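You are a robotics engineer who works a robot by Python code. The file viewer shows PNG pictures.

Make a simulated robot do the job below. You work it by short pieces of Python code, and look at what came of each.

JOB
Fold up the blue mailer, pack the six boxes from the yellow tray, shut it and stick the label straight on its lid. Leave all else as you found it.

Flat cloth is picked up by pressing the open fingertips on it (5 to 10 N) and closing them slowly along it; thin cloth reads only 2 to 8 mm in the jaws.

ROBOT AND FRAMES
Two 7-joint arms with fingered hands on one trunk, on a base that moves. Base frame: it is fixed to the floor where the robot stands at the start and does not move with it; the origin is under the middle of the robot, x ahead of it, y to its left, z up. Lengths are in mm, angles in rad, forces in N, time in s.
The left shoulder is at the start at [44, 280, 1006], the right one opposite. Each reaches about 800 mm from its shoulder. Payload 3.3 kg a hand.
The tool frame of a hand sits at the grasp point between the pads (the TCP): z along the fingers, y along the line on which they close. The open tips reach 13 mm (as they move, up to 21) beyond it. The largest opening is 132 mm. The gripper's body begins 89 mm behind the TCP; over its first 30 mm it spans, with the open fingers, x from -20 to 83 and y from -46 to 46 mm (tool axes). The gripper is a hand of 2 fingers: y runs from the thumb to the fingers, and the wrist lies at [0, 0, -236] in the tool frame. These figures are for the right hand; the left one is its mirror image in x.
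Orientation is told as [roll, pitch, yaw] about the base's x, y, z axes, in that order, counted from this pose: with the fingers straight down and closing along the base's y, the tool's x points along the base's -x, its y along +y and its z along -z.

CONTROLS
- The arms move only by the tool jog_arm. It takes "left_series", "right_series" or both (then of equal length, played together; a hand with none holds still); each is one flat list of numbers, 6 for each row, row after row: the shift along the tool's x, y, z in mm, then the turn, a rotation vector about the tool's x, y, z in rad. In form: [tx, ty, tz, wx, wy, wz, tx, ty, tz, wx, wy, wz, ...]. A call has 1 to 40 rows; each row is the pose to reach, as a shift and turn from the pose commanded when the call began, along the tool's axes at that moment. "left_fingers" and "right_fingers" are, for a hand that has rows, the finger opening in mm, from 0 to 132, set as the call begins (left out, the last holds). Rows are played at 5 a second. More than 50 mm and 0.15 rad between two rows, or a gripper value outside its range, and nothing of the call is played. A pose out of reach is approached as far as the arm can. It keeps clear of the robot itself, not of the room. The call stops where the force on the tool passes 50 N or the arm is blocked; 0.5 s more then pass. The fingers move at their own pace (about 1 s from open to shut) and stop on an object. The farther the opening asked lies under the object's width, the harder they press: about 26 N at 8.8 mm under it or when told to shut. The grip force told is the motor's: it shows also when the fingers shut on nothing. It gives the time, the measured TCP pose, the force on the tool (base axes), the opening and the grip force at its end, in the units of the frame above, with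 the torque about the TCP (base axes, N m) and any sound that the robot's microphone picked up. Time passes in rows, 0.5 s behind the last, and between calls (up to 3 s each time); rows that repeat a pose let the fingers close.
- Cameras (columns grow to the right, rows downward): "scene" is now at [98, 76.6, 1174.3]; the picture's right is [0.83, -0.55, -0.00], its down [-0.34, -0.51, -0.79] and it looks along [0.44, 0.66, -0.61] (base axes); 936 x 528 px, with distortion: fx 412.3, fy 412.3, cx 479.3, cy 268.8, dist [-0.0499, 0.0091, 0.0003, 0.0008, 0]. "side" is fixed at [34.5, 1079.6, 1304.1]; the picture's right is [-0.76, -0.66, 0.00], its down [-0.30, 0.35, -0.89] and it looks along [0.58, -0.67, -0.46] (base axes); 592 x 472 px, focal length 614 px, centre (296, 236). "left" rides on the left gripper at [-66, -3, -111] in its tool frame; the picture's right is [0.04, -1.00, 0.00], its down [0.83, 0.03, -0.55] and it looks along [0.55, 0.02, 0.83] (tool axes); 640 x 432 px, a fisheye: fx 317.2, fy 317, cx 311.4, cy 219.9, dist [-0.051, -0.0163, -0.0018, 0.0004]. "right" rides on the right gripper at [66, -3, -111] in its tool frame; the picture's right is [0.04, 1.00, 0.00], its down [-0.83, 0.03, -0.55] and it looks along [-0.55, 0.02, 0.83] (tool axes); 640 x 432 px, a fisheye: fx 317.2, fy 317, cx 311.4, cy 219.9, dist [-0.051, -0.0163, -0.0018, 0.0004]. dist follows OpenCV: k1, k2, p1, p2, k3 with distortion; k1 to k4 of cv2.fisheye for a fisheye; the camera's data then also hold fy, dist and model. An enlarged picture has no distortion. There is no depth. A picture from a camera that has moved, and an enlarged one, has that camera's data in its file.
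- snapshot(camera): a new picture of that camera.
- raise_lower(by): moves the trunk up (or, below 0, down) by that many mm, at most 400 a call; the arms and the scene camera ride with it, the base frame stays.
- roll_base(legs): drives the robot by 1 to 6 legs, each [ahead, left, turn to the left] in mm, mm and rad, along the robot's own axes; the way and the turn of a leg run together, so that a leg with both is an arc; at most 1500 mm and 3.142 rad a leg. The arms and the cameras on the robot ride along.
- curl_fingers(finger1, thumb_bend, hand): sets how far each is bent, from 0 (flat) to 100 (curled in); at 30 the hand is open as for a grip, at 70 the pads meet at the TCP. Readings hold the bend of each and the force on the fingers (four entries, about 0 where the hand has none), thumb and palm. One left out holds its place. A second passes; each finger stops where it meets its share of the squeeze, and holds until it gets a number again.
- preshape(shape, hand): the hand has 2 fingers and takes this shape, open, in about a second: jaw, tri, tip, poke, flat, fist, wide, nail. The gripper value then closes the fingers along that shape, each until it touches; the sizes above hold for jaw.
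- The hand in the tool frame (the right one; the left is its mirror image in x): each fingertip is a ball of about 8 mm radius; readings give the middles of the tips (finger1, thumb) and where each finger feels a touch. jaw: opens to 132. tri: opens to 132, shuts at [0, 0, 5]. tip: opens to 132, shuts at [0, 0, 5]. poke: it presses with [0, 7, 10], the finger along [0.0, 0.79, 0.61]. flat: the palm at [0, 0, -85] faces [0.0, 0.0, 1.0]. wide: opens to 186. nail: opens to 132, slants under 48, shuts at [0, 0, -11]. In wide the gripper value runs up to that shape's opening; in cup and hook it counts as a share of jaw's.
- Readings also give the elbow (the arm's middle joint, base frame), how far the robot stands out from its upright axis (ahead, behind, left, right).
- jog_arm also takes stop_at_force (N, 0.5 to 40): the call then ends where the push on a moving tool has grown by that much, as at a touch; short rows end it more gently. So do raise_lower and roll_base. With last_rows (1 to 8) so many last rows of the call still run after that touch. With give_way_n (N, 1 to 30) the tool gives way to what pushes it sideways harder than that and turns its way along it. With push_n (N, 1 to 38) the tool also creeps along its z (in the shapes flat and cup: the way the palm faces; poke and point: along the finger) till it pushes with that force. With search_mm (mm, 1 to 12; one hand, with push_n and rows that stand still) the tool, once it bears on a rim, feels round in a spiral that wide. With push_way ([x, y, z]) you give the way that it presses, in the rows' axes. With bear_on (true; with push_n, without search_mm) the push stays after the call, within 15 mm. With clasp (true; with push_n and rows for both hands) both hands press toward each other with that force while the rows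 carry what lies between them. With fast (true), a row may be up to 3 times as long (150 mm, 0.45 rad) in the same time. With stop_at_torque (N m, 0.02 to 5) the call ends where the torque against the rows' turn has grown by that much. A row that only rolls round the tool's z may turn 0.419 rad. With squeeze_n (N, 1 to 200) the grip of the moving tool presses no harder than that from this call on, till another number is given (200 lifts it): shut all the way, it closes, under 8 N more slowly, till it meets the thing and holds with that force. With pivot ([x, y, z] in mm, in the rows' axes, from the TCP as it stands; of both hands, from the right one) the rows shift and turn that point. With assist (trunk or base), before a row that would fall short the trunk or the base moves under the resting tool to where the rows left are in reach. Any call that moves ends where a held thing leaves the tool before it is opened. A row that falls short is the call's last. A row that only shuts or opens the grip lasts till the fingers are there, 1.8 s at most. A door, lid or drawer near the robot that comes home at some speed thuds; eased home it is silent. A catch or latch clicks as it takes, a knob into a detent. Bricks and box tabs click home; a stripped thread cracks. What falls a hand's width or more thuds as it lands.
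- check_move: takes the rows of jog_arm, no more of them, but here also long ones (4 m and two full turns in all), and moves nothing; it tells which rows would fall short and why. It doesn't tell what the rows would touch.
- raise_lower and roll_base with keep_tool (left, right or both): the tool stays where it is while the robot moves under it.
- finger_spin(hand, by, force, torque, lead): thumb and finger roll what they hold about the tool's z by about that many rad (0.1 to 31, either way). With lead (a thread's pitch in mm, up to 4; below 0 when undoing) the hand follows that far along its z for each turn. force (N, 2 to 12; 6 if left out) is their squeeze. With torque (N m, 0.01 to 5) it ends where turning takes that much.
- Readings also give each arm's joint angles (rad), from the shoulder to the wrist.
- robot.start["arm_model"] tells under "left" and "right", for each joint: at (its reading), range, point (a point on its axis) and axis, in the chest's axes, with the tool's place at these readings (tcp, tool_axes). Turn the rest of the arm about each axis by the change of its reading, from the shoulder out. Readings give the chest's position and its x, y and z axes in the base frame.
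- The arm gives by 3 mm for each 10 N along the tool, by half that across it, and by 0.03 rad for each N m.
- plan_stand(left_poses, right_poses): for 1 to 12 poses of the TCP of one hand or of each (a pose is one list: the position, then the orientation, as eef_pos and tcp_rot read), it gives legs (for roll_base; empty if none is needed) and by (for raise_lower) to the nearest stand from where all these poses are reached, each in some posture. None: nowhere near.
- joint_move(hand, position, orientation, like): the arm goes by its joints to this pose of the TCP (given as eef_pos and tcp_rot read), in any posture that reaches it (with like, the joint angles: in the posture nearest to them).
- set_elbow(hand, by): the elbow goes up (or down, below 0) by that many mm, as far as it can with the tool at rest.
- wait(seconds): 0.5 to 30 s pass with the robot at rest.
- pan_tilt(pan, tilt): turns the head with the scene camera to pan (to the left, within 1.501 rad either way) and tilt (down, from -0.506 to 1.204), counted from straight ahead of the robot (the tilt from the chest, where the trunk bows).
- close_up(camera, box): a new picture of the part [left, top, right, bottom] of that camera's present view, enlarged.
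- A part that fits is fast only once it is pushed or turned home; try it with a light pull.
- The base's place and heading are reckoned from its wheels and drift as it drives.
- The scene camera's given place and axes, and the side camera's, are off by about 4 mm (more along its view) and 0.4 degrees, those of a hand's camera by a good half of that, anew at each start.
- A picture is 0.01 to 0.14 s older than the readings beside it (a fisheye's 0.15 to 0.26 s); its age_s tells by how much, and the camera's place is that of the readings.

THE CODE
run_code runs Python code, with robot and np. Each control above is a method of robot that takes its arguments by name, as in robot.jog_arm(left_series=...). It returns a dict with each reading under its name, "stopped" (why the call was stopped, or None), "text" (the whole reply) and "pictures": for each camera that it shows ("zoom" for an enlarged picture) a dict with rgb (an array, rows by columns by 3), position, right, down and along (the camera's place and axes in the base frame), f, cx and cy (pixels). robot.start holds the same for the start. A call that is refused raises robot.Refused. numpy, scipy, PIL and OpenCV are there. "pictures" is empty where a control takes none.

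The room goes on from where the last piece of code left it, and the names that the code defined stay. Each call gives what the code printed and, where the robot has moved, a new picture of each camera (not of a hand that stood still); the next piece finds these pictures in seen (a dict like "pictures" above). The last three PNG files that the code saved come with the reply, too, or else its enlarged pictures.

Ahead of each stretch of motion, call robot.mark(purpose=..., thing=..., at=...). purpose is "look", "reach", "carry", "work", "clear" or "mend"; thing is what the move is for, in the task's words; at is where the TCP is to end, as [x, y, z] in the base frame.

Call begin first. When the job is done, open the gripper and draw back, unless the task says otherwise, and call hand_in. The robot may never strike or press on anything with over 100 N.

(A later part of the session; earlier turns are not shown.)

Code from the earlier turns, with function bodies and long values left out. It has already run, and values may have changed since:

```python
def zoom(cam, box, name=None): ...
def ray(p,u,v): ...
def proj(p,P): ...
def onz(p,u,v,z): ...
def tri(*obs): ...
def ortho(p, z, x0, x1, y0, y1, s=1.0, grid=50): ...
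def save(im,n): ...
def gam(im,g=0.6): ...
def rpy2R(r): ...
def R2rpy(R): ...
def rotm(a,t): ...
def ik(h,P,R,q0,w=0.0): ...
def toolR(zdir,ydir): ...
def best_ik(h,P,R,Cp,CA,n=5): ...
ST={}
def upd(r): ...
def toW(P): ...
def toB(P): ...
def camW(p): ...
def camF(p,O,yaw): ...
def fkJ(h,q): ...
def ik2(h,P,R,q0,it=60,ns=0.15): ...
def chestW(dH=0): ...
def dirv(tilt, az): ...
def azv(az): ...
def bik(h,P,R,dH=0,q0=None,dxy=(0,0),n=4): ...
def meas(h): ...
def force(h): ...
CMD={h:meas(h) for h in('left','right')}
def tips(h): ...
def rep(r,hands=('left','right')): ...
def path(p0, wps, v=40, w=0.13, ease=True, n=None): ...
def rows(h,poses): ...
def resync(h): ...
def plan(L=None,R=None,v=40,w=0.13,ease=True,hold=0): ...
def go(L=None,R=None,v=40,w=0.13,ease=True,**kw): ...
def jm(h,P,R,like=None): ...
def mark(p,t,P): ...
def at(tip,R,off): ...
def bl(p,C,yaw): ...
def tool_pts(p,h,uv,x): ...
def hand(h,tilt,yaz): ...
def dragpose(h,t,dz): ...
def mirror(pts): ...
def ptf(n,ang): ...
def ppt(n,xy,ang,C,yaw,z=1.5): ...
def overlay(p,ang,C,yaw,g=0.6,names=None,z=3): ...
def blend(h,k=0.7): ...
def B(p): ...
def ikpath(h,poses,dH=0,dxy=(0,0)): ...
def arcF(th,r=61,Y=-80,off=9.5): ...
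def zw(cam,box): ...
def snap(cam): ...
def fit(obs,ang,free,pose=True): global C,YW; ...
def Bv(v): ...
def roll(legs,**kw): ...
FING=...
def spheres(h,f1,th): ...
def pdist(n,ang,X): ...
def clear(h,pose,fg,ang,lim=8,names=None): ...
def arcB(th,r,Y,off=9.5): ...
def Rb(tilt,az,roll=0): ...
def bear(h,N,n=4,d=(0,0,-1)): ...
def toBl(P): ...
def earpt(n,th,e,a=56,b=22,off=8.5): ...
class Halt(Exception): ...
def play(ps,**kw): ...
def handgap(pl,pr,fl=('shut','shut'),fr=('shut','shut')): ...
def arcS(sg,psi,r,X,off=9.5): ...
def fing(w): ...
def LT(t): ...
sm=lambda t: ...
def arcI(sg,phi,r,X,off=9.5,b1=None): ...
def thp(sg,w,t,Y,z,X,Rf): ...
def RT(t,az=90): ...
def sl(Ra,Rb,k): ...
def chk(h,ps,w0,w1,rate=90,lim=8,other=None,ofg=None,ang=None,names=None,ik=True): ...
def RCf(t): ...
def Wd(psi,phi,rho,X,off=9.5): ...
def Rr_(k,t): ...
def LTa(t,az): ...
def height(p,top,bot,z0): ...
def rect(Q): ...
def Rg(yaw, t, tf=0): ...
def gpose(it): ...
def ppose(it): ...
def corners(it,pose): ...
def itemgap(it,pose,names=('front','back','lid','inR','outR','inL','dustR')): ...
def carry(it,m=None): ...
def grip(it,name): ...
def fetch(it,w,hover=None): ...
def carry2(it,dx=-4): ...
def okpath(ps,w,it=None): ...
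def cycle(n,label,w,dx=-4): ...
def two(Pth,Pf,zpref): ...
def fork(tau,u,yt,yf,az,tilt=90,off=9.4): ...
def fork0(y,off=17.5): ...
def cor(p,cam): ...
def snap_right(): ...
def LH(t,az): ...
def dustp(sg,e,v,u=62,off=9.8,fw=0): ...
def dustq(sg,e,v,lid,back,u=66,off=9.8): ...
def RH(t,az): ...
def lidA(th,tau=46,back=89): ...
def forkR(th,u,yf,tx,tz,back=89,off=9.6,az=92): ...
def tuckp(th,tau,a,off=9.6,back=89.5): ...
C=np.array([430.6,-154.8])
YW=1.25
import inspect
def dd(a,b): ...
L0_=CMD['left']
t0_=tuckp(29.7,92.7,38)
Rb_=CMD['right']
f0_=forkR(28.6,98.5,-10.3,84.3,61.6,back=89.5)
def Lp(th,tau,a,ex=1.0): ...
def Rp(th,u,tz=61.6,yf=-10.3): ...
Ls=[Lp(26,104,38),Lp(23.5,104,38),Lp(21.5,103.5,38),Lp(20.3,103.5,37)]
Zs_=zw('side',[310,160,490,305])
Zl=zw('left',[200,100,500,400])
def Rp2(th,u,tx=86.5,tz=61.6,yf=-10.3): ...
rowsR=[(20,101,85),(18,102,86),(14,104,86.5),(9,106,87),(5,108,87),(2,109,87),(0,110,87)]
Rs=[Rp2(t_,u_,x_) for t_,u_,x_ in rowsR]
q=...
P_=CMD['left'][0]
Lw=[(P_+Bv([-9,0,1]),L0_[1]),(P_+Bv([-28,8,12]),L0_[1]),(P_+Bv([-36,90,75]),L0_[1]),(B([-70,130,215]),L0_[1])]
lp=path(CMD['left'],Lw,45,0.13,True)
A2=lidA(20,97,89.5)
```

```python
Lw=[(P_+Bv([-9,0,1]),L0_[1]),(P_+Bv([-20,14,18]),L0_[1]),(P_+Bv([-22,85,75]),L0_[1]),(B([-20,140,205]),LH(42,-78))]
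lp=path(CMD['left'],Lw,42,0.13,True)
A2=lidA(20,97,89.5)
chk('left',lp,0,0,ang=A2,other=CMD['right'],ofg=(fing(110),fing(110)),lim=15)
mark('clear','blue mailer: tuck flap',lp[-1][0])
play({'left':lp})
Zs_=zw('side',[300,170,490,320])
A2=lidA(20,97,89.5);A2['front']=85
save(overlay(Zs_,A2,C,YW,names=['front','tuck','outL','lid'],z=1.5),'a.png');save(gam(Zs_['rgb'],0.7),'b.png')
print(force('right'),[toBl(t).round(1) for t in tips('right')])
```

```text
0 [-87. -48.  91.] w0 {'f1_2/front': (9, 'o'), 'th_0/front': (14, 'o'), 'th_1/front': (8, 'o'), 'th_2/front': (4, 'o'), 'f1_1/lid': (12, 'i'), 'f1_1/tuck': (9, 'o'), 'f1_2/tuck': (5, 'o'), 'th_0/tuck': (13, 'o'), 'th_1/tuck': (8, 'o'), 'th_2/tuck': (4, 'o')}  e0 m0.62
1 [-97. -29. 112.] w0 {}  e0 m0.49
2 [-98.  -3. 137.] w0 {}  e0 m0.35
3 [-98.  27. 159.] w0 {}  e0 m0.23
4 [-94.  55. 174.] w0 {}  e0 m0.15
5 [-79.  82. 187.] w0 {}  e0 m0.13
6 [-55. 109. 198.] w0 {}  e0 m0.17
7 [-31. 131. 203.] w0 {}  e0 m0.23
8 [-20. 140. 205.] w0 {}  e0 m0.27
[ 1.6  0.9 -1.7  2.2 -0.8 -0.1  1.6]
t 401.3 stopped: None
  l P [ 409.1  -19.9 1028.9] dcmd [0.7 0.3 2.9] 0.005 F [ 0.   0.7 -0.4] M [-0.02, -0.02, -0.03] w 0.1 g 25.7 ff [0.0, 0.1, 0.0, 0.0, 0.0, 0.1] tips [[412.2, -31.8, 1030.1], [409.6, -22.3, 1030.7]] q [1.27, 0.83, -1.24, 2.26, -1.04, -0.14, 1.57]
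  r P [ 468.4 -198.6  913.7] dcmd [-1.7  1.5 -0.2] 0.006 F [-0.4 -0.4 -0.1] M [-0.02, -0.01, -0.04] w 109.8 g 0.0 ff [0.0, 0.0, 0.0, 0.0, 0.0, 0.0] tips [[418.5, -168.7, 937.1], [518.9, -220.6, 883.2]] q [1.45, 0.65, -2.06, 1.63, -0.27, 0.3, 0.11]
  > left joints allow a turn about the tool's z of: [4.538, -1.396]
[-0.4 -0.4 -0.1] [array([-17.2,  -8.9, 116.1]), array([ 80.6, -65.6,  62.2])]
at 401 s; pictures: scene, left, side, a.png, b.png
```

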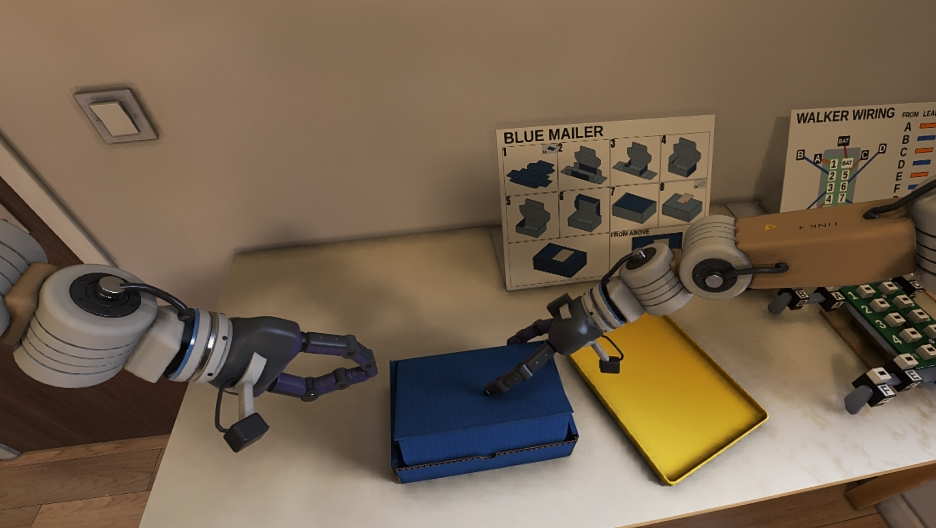

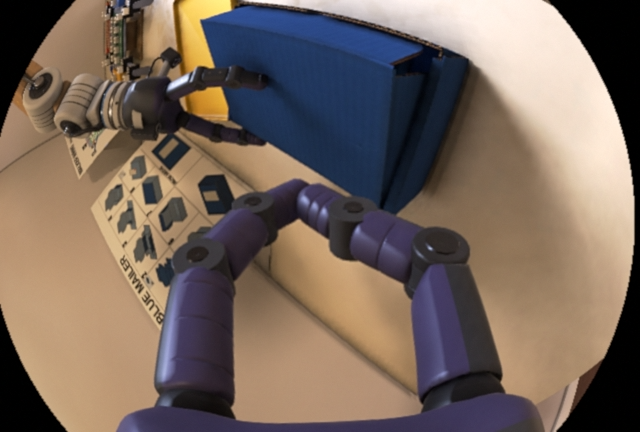

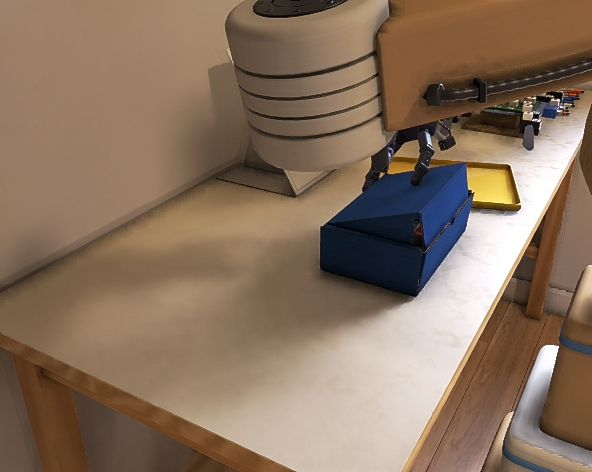

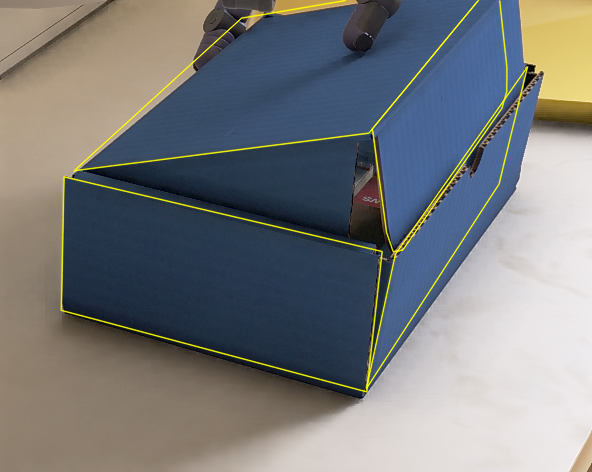

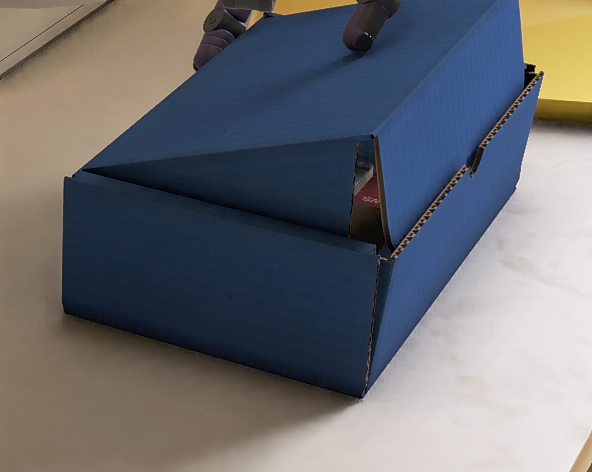

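```python
Zc=zw('scene',[370,320,600,500]);Zl=zw('left',[180,0,490,220]);Zr=snap('right')
save(gam(Zc['rgb'],0.7),'a.png');save(gam(Zl['rgb'],0.7),'b.png');save(overlay(Zr,A2,C,YW,names=['outR','lid','back'],z=0),'c.png')
```

```text
at 401 s; pictures: a.png, b.png, c.png
```

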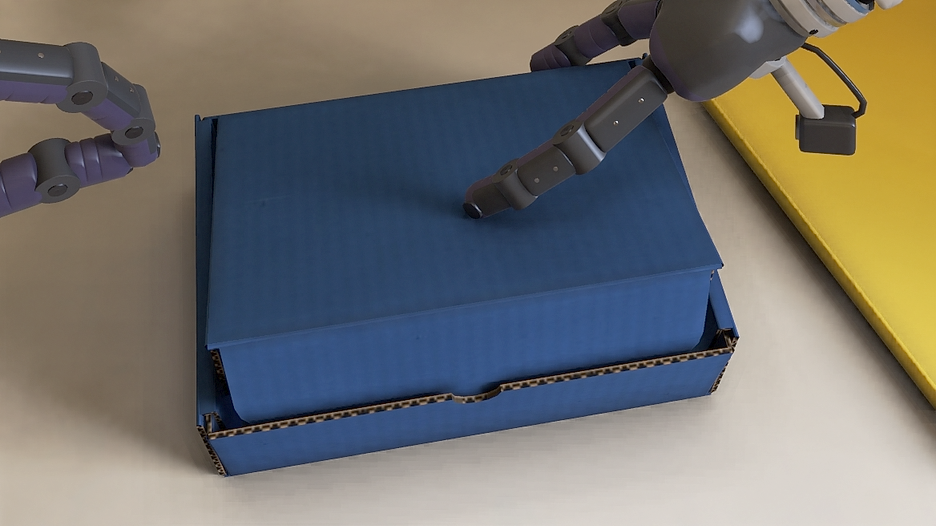

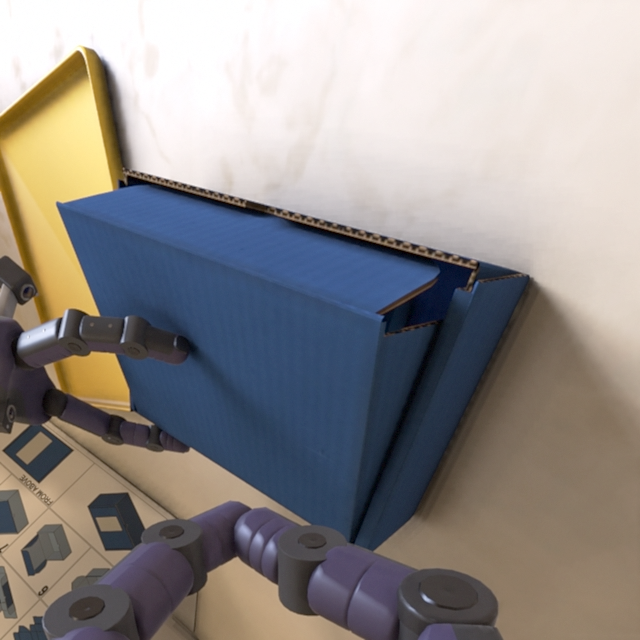

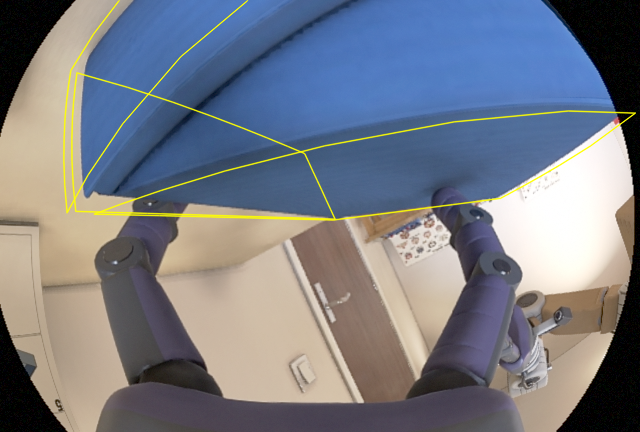

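```python
obs=[(Zc,'outL',(78,194,0),(196,116)),(Zc,'outL',(-78,194,0),(197,427)),(Zc,'outL',(-78,120.3,0),(222,476)),(Zc,'front',(-149.5,117.5),(210,437)),(Zc,'front',(-149.5,-117.5),(733,350)),(Zc,'lid',(300,110,0),(206,348)),(Zc,'lid',(300,-110,0),(723,265)),
(Zl,'outL',(-78,120.3,0),(529,276)),(Zl,'front',(-149.5,117.5),(477,262)),(Zl,'front',(-149.5,-117.5),(123,171)),(Zl,'lid',(300,110,0),(381,317)),(Zl,'lid',(300,-110,0),(57,204)),
(Zr,'outR',(78,-194,0),(85,196)),(Zr,'outR',(78,-120.3,0),(86,68)),(Zr,'lid',(300,-110,0),(613,108))]
A2=fit(obs,A2,['front','lid'])
print([toBl(t).round(1) for t in tips('right')],toBl(CMD['right'][0]),toBl(meas('right')[0]))
rowsR=[(17,102,88.5,-14),(13,104,89,-14),(9,106,89.5,-14),(5,108,89.5,-14),(2,109,89.5,-14),(0,110,89.5,-14),(-1.5,110,89.5,-14)]
Rs=[forkR(t_,u_,y_,x_,62,back=89.5) for t_,u_,x_,y_ in rowsR]
q=ST['right_joint angles']
print(dd(Rs[0],CMD['right']))
for (t_,u_,x_,y_),p in zip(rowsR,Rs):
    A3=lidA(t_,100,89.5);A3['front']=86
    b=bik('right',*p,q0=q);q=b[1]
    print(t_,toBl(p[0]).round(1),clear('right',p,(fing(110),fing(110)),A3,lim=8),'e%.0f m%.2f'%(b[2],b[3]))
print(clear('right',meas('right'),(fing(110),fing(110)),A2,lim=8))
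```

```text
C [ 431.8 -152.9] yaw 1.2 {'front': np.float64(84.4), 'lid': np.float64(72.0)} res [2.7 0.5 1.2 1.4 1.8 0.6 2.8 1.2 0.4 1.1 2.2 2.1 2.5 4.2 6.2]
[array([-13.6, -15.5, 116.1]), array([ 85.7, -69.5,  62.2])] [ 35.7 -46.4  92.7] [ 35.7 -46.4  92.7]
(array([-0.3,  4.8, -2. ]), np.float64(3.9))
17 [ 35.5 -41.7  90.7] {'th_1/back': (-1, 'o'), 'th_2/back': (0, 'o'), 'f1_2/lid': (0, 'o'), 'th_1/lid': (-1, 'o'), 'th_2/lid': (0, 'o')} e0 m0.76
13 [ 33.6 -39.1  87.6] {'th_1/back': (-1, 'o'), 'th_2/back': (0, 'o'), 'f1_2/lid': (0, 'o'), 'th_1/lid': (-1, 'o'), 'th_2/lid': (0, 'o')} e0 m0.85
9 [ 31.8 -36.2  84.2] {'th_1/back': (-1, 'o'), 'th_2/back': (1, 'o'), 'f1_2/lid': (0, 'o'), 'th_1/lid': (-1, 'o'), 'th_2/lid': (1, 'o')} e0 m0.89
5 [ 30.  -33.7  80.7] {'th_1/back': (-1, 'o'), 'th_2/back': (0, 'o'), 'f1_2/lid': (0, 'o'), 'th_1/lid': (-1, 'o'), 'th_2/lid': (0, 'o')} e0 m0.91
2 [ 29.  -32.6  77.9] {'th_1/back': (-1, 'o'), 'th_2/back': (0, 'o'), 'f1_2/lid': (0, 'o'), 'th_1/lid': (-1, 'o'), 'th_2/lid': (0, 'o')} e0 m0.91
0 [ 28.3 -31.2  76. ] {'th_1/back': (-2, 'o'), 'th_2/back': (0, 'o'), 'f1_2/lid': (0, 'o'), 'th_1/lid': (-2, 'o'), 'th_2/lid': (0, 'o')} e0 m0.90
-1.5 [ 28.1 -31.7  74.5] {'th_1/back': (-2, 'o'), 'th_2/back': (-1, 'o'), 'f1_2/lid': (0, 'o'), 'th_1/lid': (-2, 'o'), 'th_2/lid': (-1, 'o')} e0 m0.91
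{'th_1/back': (-3, 'o'), 'th_2/back': (-3, 'o'), 'f1_2/lid': (2, 'o'), 'th_1/lid': (-3, 'o'), 'th_2/lid': (-3, 'o')}
at 401 s; pictures: none, as the robot has not moved
```

```python
rowsR=[(17,102,89.5,-14),(13,104,90.5,-14),(9,106,91,-14),(5,108,91,-14),(2,109.5,91,-14),(0,110.5,91,-14),(-1,110.5,91,-14)]
Rs=[forkR(t_,u_,y_,x_,62,back=89.5) for t_,u_,x_,y_ in rowsR]
mark('work','blue mailer: lid',Rs[-1][0])
r=play({'right':Rs},hold=1,stop_at_force=12)
print([toBl(t).round(1) for t in tips('right')])
Zs_=zw('side',[300,170,490,320]);Zc=zw('scene',[370,320,600,500]);Zl=zw('left',[180,0,490,220])
save(gam(Zs_['rgb'],0.7),'a.png');save(gam(Zc['rgb'],0.7),'b.png');save(gam(Zl['rgb'],0.7),'c.png')
```

```text
t 403.1 stopped: None
  l P [ 409.1  -19.7 1028.9] dcmd [0.1 0.2 0.9] 0.002 F [0.4 0.1 0.3] M [0.01, -0.04, -0.03] w 0.1 g 26.1 ff [0.0, 0.1, 0.0, 0.0, 0.0, 0.1] tips [[412.1, -31.7, 1030.1], [409.5, -22.2, 1030.7]] q [1.27, 0.83, -1.24, 2.26, -1.04, -0.14, 1.57]
  r P [ 461.9 -176.8  896.6] dcmd [0.6 1.5 0.7] 0.007 F [1.  0.4 2.8] M [0.02, 0.17, -0.02] w 110.4 g 0.0 ff [2.2, 0.0, 0.1, 0.0, 0.0, 0.0] tips [[399.0, -166.1, 903.9], [523.2, -179.6, 882.9]] q [1.41, 0.57, -2.13, 1.54, -0.15, 0.39, -0.31]
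  > right_touch: [[4.9, 68.0, 13.9], -]
  > right joints allow a turn about the tool's z of: [3.84, -2.793]
[array([-33. , -12.5,  82.9]), array([ 90.9, -28.5,  61.9])]
at 403 s; pictures: scene, right, side, a.png, b.png, c.png
```

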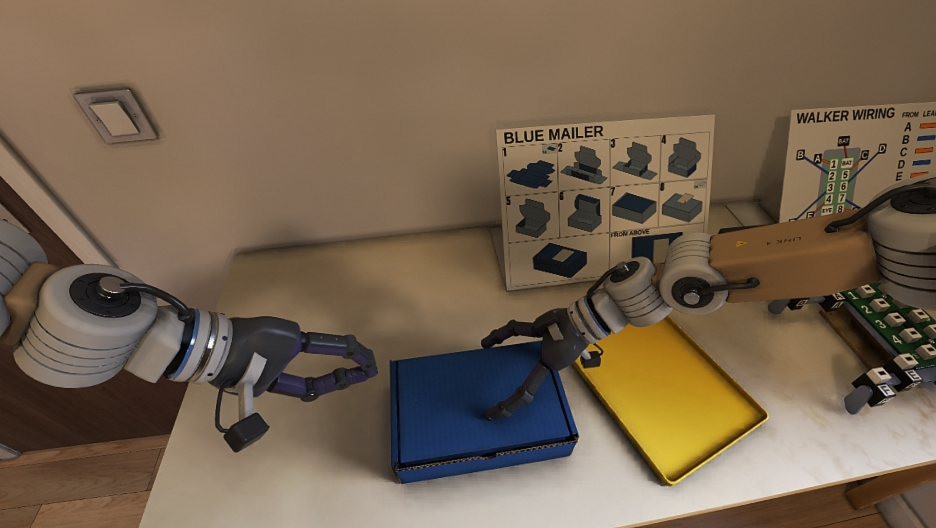

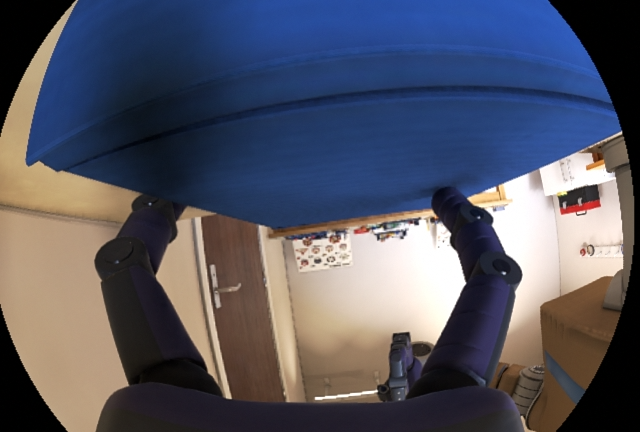

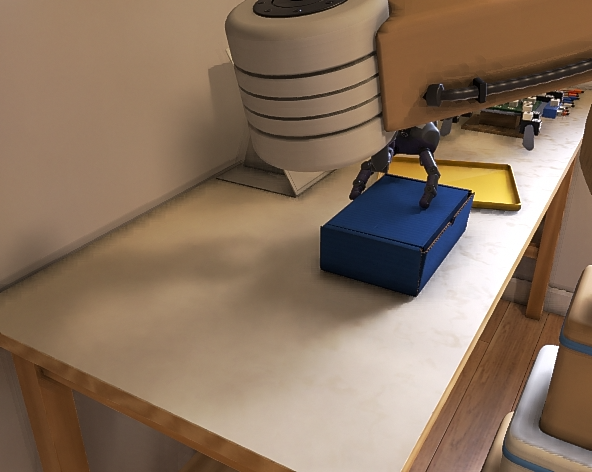

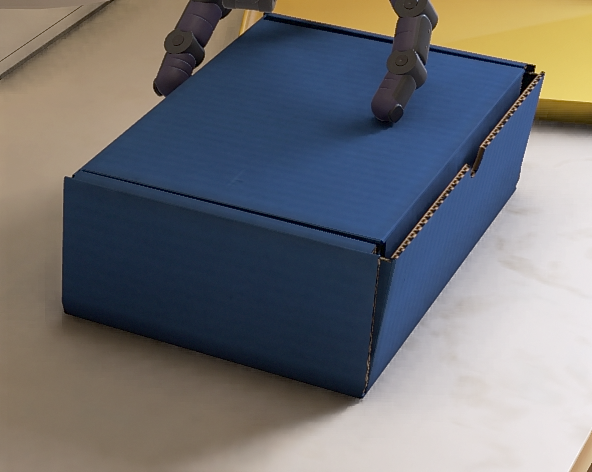

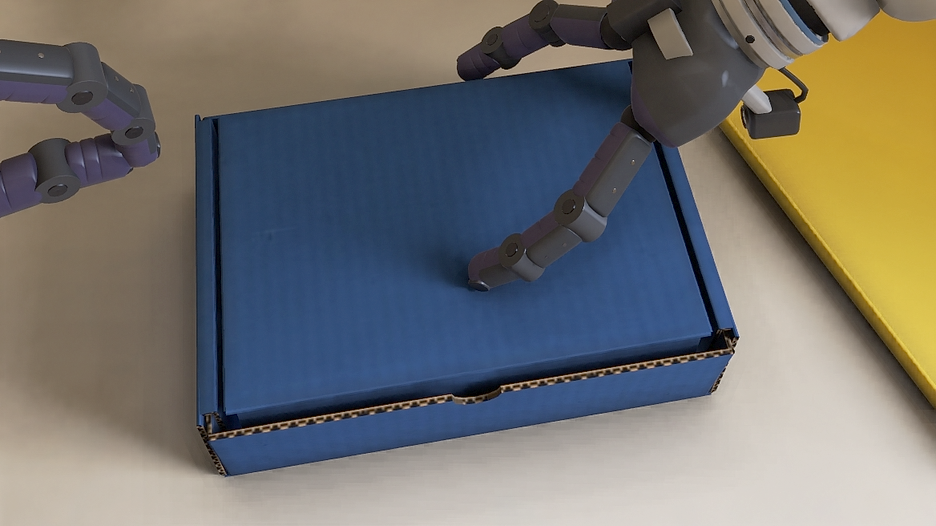

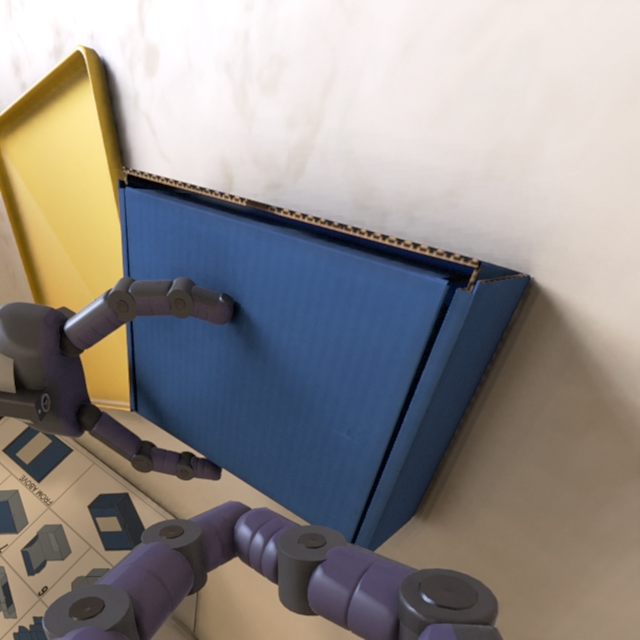

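```python
Za=zw('side',[312,205,362,245]);Zb=zw('side',[395,225,465,300]);Zr=snap('right')
A3=lidA(0,90,89.5);A3['front']=84.4
save(np.hstack([gam(Za['rgb'],0.6),gam(Zb['rgb'],0.6)[:Za['rgb'].shape[0]]]) if Zb['rgb'].shape[0]>=Za['rgb'].shape[0] else gam(Za['rgb'],0.6),'a.png')
save(overlay(Zc,A3,C,YW,names=['front','lid','outL','outR'],z=0),'b.png');save(overlay(Zl,A3,C,YW,names=['front','lid','outL'],z=0),'c.png')
print(Za['rgb'].shape,Zb['rgb'].shape)
```

```text
(472, 592, 3) (472, 592, 3)
at 403 s; pictures: a.png, b.png, c.png
```

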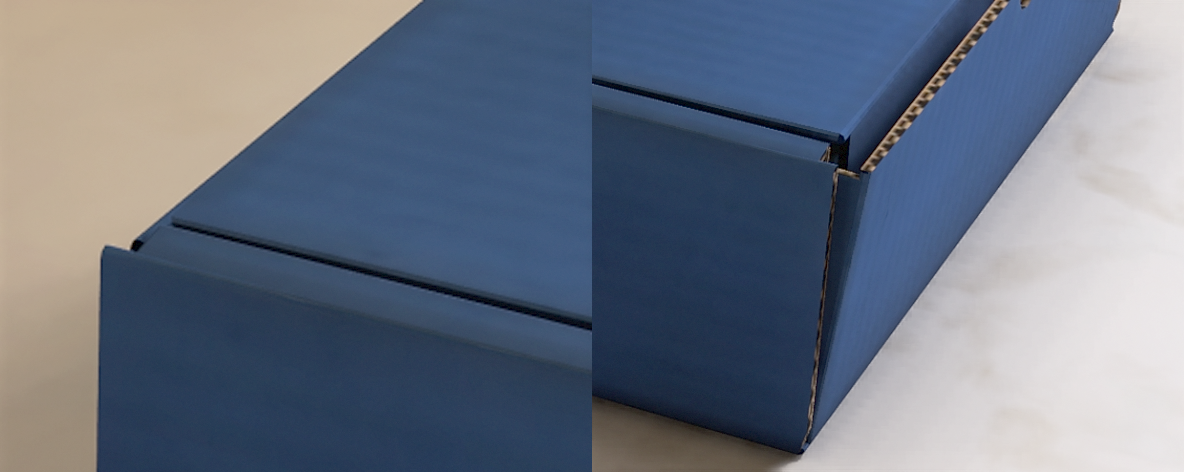

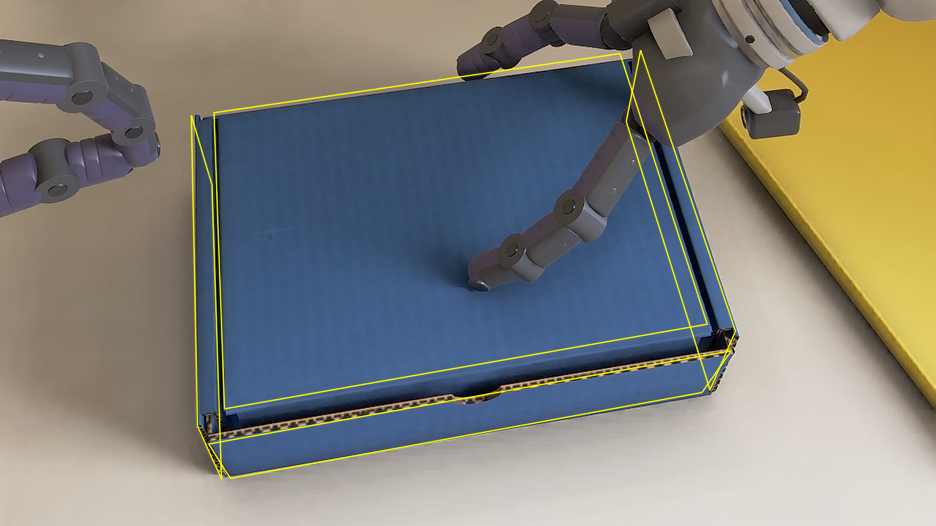

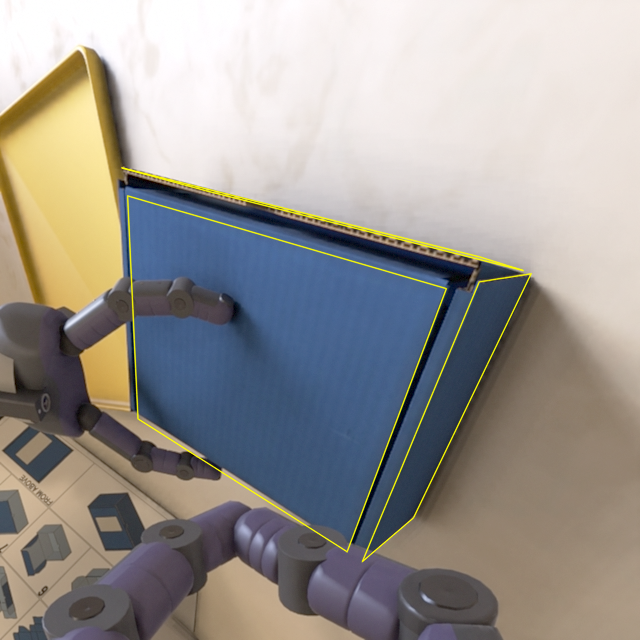

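```python
P,R=meas('right');print(toBl(P+R@np.array([4.9,68,13.9])))
obs=[(Zs_,'outL',(78,194,0),(65,178)),(Zs_,'outL',(78,120.3,0),(63,313)),(Zs_,'outL',(-78,194,0),(377,255)),(Zs_,'outL',(-78,120.3,0),(361,398)),(Zs_,'lid',(149.5,110,0),(81,169)),(Zs_,'lid',(300,110,0),(384,243)),(Zs_,'lid',(300,-110,0),(525,70)),(Zs_,'front',(-149.5,117.5),(390,258)),(Zs_,'front',(-149.5,-117.5),(542,73))]
Cs,YWs=C.copy(),YW
A4=fit(obs,A3,['front','back','lid']);print(180-A4['back']-A4['lid'])
C,YW=Cs,YWs
print(FING)
Rq=toolR(dirv(52,90+YW),Bv([-1,0,0]))
def sq(x,y,z,w=186): return at(B([x,y,z]),Rq,[0,0,fing(w)[3][1]])
Rw=[(CMD['right'][0]+[0,0,7],CMD['right'][1]),sq(3,-38,92),sq(-2,-38,80),sq(-2,-38,60)]
rp=path(CMD['right'],Rw,12,0.06,True)
A3=lidA(0,90,90);A3['front']=84.4
chk('right',rp,110,186,rate=50,ang=A3,lim=10)
print(clear('right',rp[-1],(fing(157),fing(157)),A3,lim=12))
```

```text
[-37.9  -8.   74.3]
C [ 429.9 -157. ] yaw 0.6 {'front': np.float64(85.7), 'back': np.float64(91.8), 'lid': np.float64(87.7)} res [0.6 1.4 1.2 0.8 0.5 0.6 0.3 0.5 0.5]
0.4300743996960392
{'open': [(35, -95), (58.4, -50), (68.3, -19), (74.5, 5)], 'wide': [(35, -95), (68.7, -58), (90.4, -35.7), (102.5, -13.4)], 'shut': [(35, -95), (38, -42), (19, -15), (5, 4.4)], 'pokeT': [(35, -95), (29, -44), (17, -12), (-3.5, 4.6)], 'pokeF': [(35, -95), (52, -47), (35, -21), (10.3, -30.2)], 'half': [(35, -95), (53, -47), (49, -17), (33, 5)], '60': [(35, -95), (56.3, -48), (46, -17.5), (38.2, 5)]}
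0 [ 29. -26.  80.] w125 {'th_1/back': (7, 'o'), 'th_2/back': (9, 'o'), 'f1_2/lid': (4, 'o'), 'th_1/lid': (7, 'o'), 'th_2/lid': (9, 'o')}  e0 m0.74
1 [ 28. -26.  82.] w140 {'f1_2/lid': (8, 'o')}  e0 m0.84
2 [ 21. -27.  83.] w155 {'f1_2/lid': (10, 'o')}  e0 m0.89
3 [ 12. -27.  84.] w170 {}  e0 m0.90
4 [  4. -27.  84.] w185 {}  e0 m0.87
5 [ -1. -27.  76.] w186 {}  e0 m0.87
6 [ -2. -27.  65.] w186 {'f1_1/front': (5, 'o'), 'f1_2/front': (5, 'o'), 'th_1/back': (6, 'o'), 'th_2/back': (8, 'o'), 'th_1/lid': (6, 'o'), 'th_2/lid': (8, 'o')}  e0 m0.90
7 [ -2. -27.  56.] w186 {'f1_0/front': (10, 'i'), 'f1_1/front': (-3, 'o'), 'f1_2/front': (0, 'o'), 'th_0/back': (8, 'i'), 'th_1/back': (-2, 'o'), 'th_2/back': (3, 'o'), 'f1_0/lid': (5, 'o'), 'f1_1/lid': (2, 'o'), 'f1_2/lid': (10, 'o'), 'th_0/lid': (5, 'o'), 'th_1/lid': (-2, 'o'), 'th_2/lid': (3, 'o'), 'f1_0/tuck': (5, 'i'), 'f1_1/tuck': (2, 'o'), 'f1_2/tuck': (10, 'o')}  e0 m0.90
8 [ -2. -27.  52.] w186 {'f1_0/front': (7, 'i'), 'f1_1/front': (-6, 'o'), 'f1_2/front': (-1, 'o'), 'th_0/back': (5, 'i'), 'th_1/back': (-4, 'o'), 'th_2/back': (2, 'o'), 'f1_0/lid': (1, 'o'), 'f1_1/lid': (-1, 'o'), 'f1_2/lid': (10, 'i'), 'th_0/lid': (1, 'o'), 'th_1/lid': (-4, 'o'), 'th_2/lid': (2, 'i'), 'f1_0/tuck': (1, 'i'), 'f1_1/tuck': (-1, 'o'), 'f1_2/tuck': (10, 'o')}  e0 m0.90
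[ 1.   0.7 -1.6  1.6 -0.6  0.2 -0.8]
{'f1_0/front': (10, 'i'), 'f1_1/front': (-8, 'i'), 'f1_2/front': (-9, 'i'), 'th_0/back': (7, 'i'), 'th_1/back': (-10, 'i'), 'th_2/back': (-9, 'i'), 'f1_0/lid': (-2, 'o'), 'f1_1/lid': (-8, 'o'), 'f1_2/lid': (0, 'i'), 'th_0/lid': (-2, 'o'), 'th_1/lid': (-9, 'i'), 'th_2/lid': (-4, 'i'), 'f1_0/tuck': (1, 'i'), 'f1_1/tuck': (-8, 'i'), 'f1_2/tuck': (-2, 'o')}
at 403 s; pictures: none, as the robot has not moved
```

```python
Rw=[(CMD['right'][0]+[0,0,7],CMD['right'][1]),sq(2,-30,92),sq(-3,-30,80),sq(-3,-30,67)]
rp=path(CMD['right'],Rw,12,0.06,True)
chk('right',rp,110,186,rate=50,ang=A3,lim=8)
mark('reach','blue mailer: front wall',rp[-1][0])
play({'right':rp},rf=186)
print([toBl(t).round(1) for t in tips('right')])
```

```text
0 [ 29. -26.  79.] w125 {'th_1/back': (7, 'o'), 'f1_2/lid': (4, 'o'), 'th_1/lid': (7, 'o')}  e0 m0.74
1 [ 28. -26.  82.] w140 {}  e0 m0.84
2 [ 23. -24.  83.] w155 {}  e0 m0.89
3 [ 14. -22.  84.] w170 {}  e0 m0.91
4 [  5. -20.  84.] w185 {}  e0 m0.88
5 [ -0. -19.  82.] w186 {}  e0 m0.86
6 [ -3. -19.  70.] w186 {}  e0 m0.88
7 [ -3. -19.  62.] w186 {'f1_1/front': (3, 'o'), 'f1_2/front': (5, 'o'), 'th_1/back': (4, 'o'), 'th_2/back': (5, 'o'), 'th_1/lid': (4, 'o'), 'th_2/lid': (5, 'o')}  e0 m0.90
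8 [ -3. -19.  59.] w186 {'f1_1/front': (0, 'o'), 'f1_2/front': (2, 'o'), 'th_1/back': (0, 'o'), 'th_2/back': (3, 'o'), 'f1_1/lid': (5, 'o'), 'th_1/lid': (0, 'o'), 'th_2/lid': (3, 'o'), 'f1_1/tuck': (5, 'o')}  e0 m0.90
[ 1.1  0.7 -1.6  1.6 -0.6  0.2 -0.8]
t 405.3 stopped: None
  l P [ 409.1  -19.7 1028.9] dcmd [0. 0. 0.] 0.000 F [-0.2  0.  -0.5] M [-0.01, -0.03, -0.04] w 0.1 g 26.0 ff [0.0, 0.0, 0.1, 0.0, 0.0, 0.0] tips [[412.1, -31.7, 1030.1], [409.5, -22.2, 1030.7]] q [1.27, 0.83, -1.24, 2.26, -1.04, -0.14, 1.57]
  r P [ 429.7 -172.1  879.9] dcmd [0.6 0.3 0.1] 0.006 F [-0.4  0.6 -0.3] M [-0.03, 0.02, 0.0] w 185.1 g 0.0 ff [0.1, 0.0, 0.1, 0.1, 0.0, 0.1] tips [[328.8, -184.0, 887.4], [531.7, -182.4, 888.1]] q [1.37, 0.59, -2.18, 1.63, -0.09, 0.29, -0.54]
  > right joints allow a turn about the tool's z of: [4.014, -2.618]
[array([-103.6,  -29. ,   66.4]), array([ 99.3, -31.6,  67.1])]
at 405 s; pictures: scene, right, side
```

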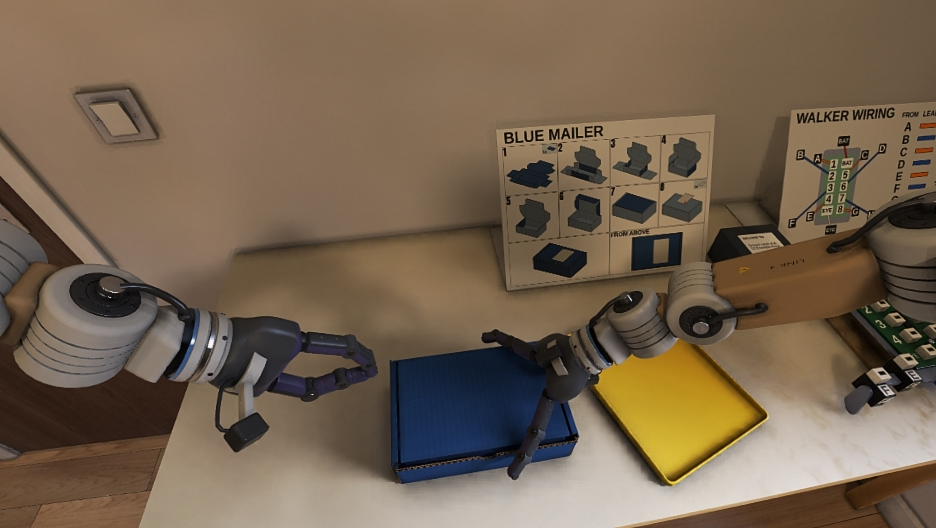

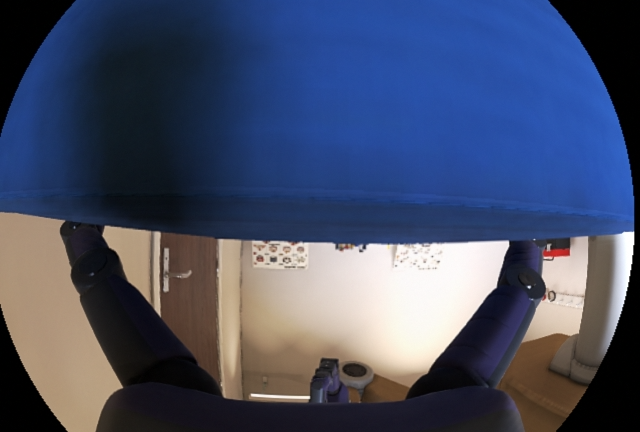

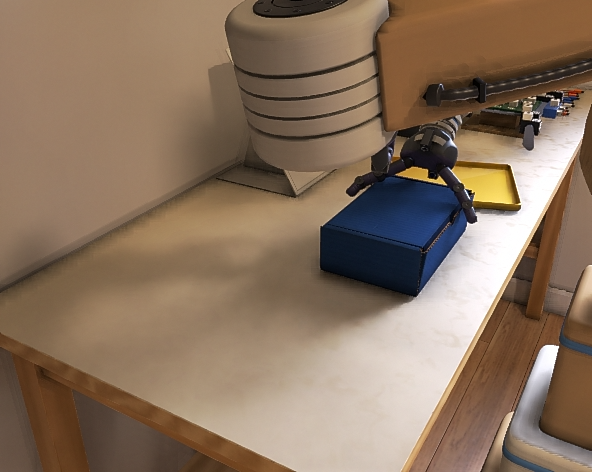

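```python
mark('work','blue mailer: front wall',CMD['right'][0])
play({'right':[CMD['right']]},rf=146,hold=2,squeeze_n=10)
print([toBl(t).round(1) for t in tips('right')])
Zs_=zw('side',[300,170,490,320]);Zc=zw('scene',[370,320,600,500]);Zl=zw('left',[180,0,490,220])
save(gam(Zs_['rgb'],0.7),'a.png');save(gam(Zc['rgb'],0.7),'b.png');save(gam(Zl['rgb'],0.7),'c.png')
```

```text
t 406.7 stopped: None
  l P [ 409.1  -19.9 1028.8] dcmd [ 0.1 -0.1 -0.1] 0.000 F [ 0.1  0.7 -0.5] M [-0.01, -0.01, 0.0] w 0.1 g 26.5 ff [0.0, 0.0, 0.1, 0.0, 0.0, 0.0] tips [[412.2, -31.8, 1030.0], [409.6, -22.3, 1030.6]] q [1.27, 0.83, -1.24, 2.26, -1.04, -0.14, 1.57]
  r P [ 430.2 -172.7  882.2] dcmd [ 0.7 -0.5  2.3] 0.002 F [ 0.4 -0.8  3.8] M [-0.07, 0.0, 0.01] w 168.2 g 5.2 ff [3.5, 0.1, 0.0, 0.0, 3.4, 0.0] tips [[339.9, -179.9, 886.0], [521.4, -176.7, 887.1]] q [1.37, 0.59, -2.18, 1.63, -0.09, 0.29, -0.54]
  > right_touch: [[3.9, 79.9, -24.5], [5.5, -79.2, -28.1]]
  > right joints allow a turn about the tool's z of: [4.014, -2.618]
[array([-92.4, -25.1,  65. ]), array([ 89.2, -25.6,  66.1])]
at 407 s; pictures: scene, right, side, a.png, b.png, c.png
```

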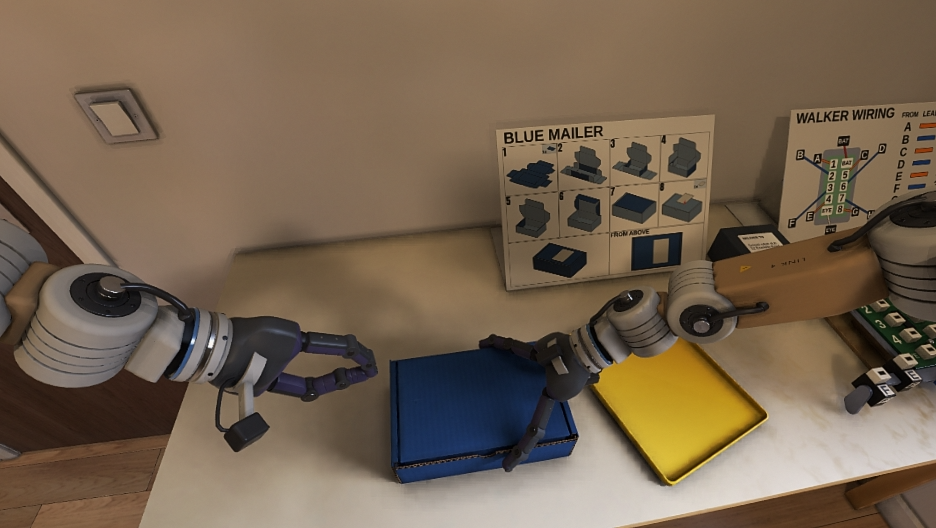

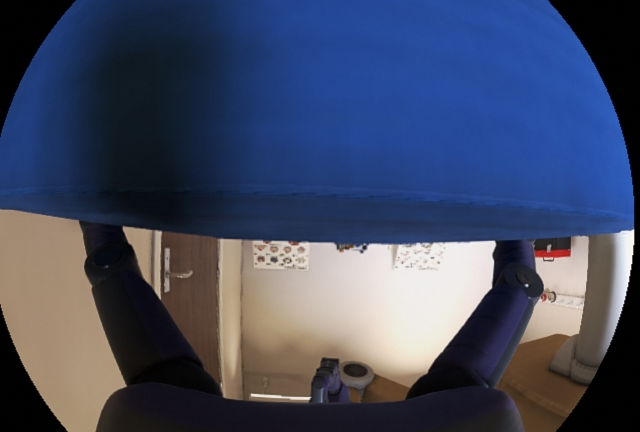

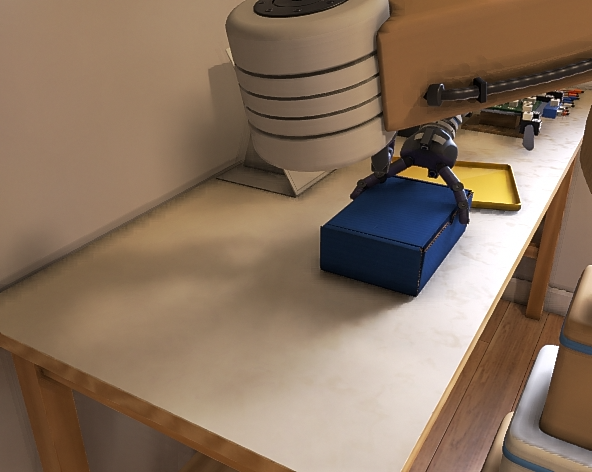

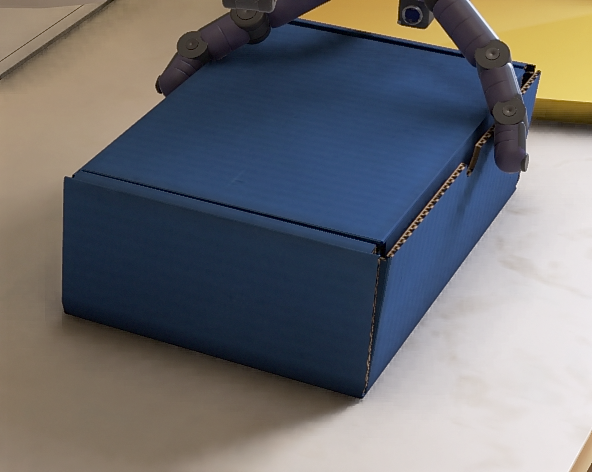

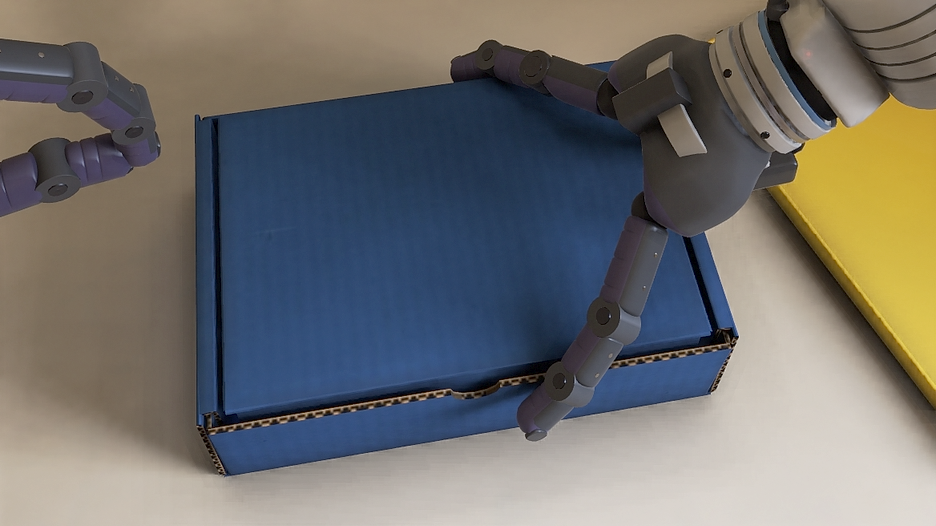

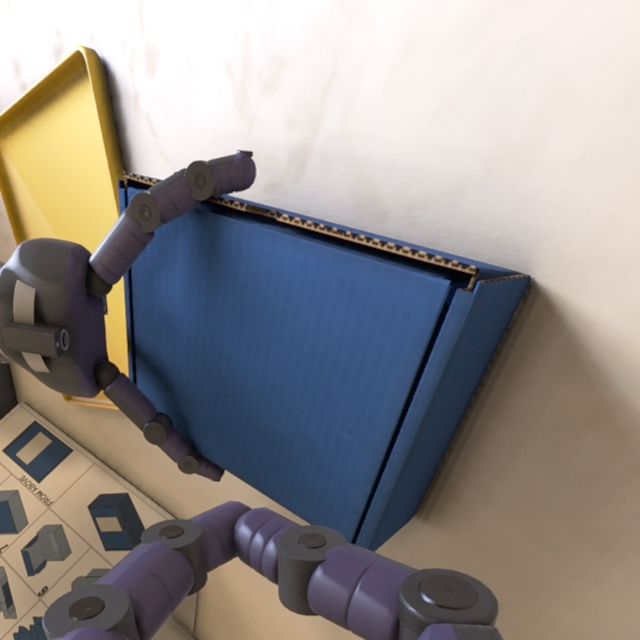

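```python
p=(CMD['right'][0]+[0,0,4],CMD['right'][1])
play({'right':[p]},rf=140,hold=4,squeeze_n=18)
print([toBl(t).round(1) for t in tips('right')])
Zs_=zw('side',[300,170,490,320]);Zc=zw('scene',[370,320,600,500]);Zl=zw('left',[180,0,490,220])
save(gam(Zs_['rgb'],0.7),'a.png');save(gam(Zc['rgb'],0.7),'b.png');save(gam(Zl['rgb'],0.7),'c.png')
```

```text
t 408.1 stopped: None
  l P [ 409.1  -20.1 1028.9] dcmd [-0.  -0.2  0.1] 0.000 F [-0.2  0.1  0.5] M [0.01, -0.03, 0.0] w 0.1 g 25.9 ff [0.1, 0.0, 0.0, 0.0, 0.0, 0.0] tips [[412.2, -32.0, 1030.1], [409.5, -22.5, 1030.7]] q [1.27, 0.83, -1.24, 2.26, -1.04, -0.14, 1.57]
  r P [ 430.4 -173.6  886.4] dcmd [ 0.8 -1.4  2.5] 0.004 F [ 1.3 -2.3  3.5] M [-0.02, -0.05, -0.06] w 161.0 g 13.0 ff [7.7, 0.1, 0.0, 0.1, 8.8, 0.0] tips [[345.6, -177.0, 887.6], [516.7, -175.5, 888.1]] q [1.38, 0.59, -2.17, 1.64, -0.1, 0.29, -0.53]
  > right_touch: [[0.5, 76.9, -16.2], [1.5, -79.7, -16.0]]
  > right joints allow a turn about the tool's z of: [4.014, -2.618]
[array([-86.6, -22.3,  66.6]), array([ 84.5, -24.3,  67.1])]
at 408 s; pictures: scene, right, side, a.png, b.png, c.png
```

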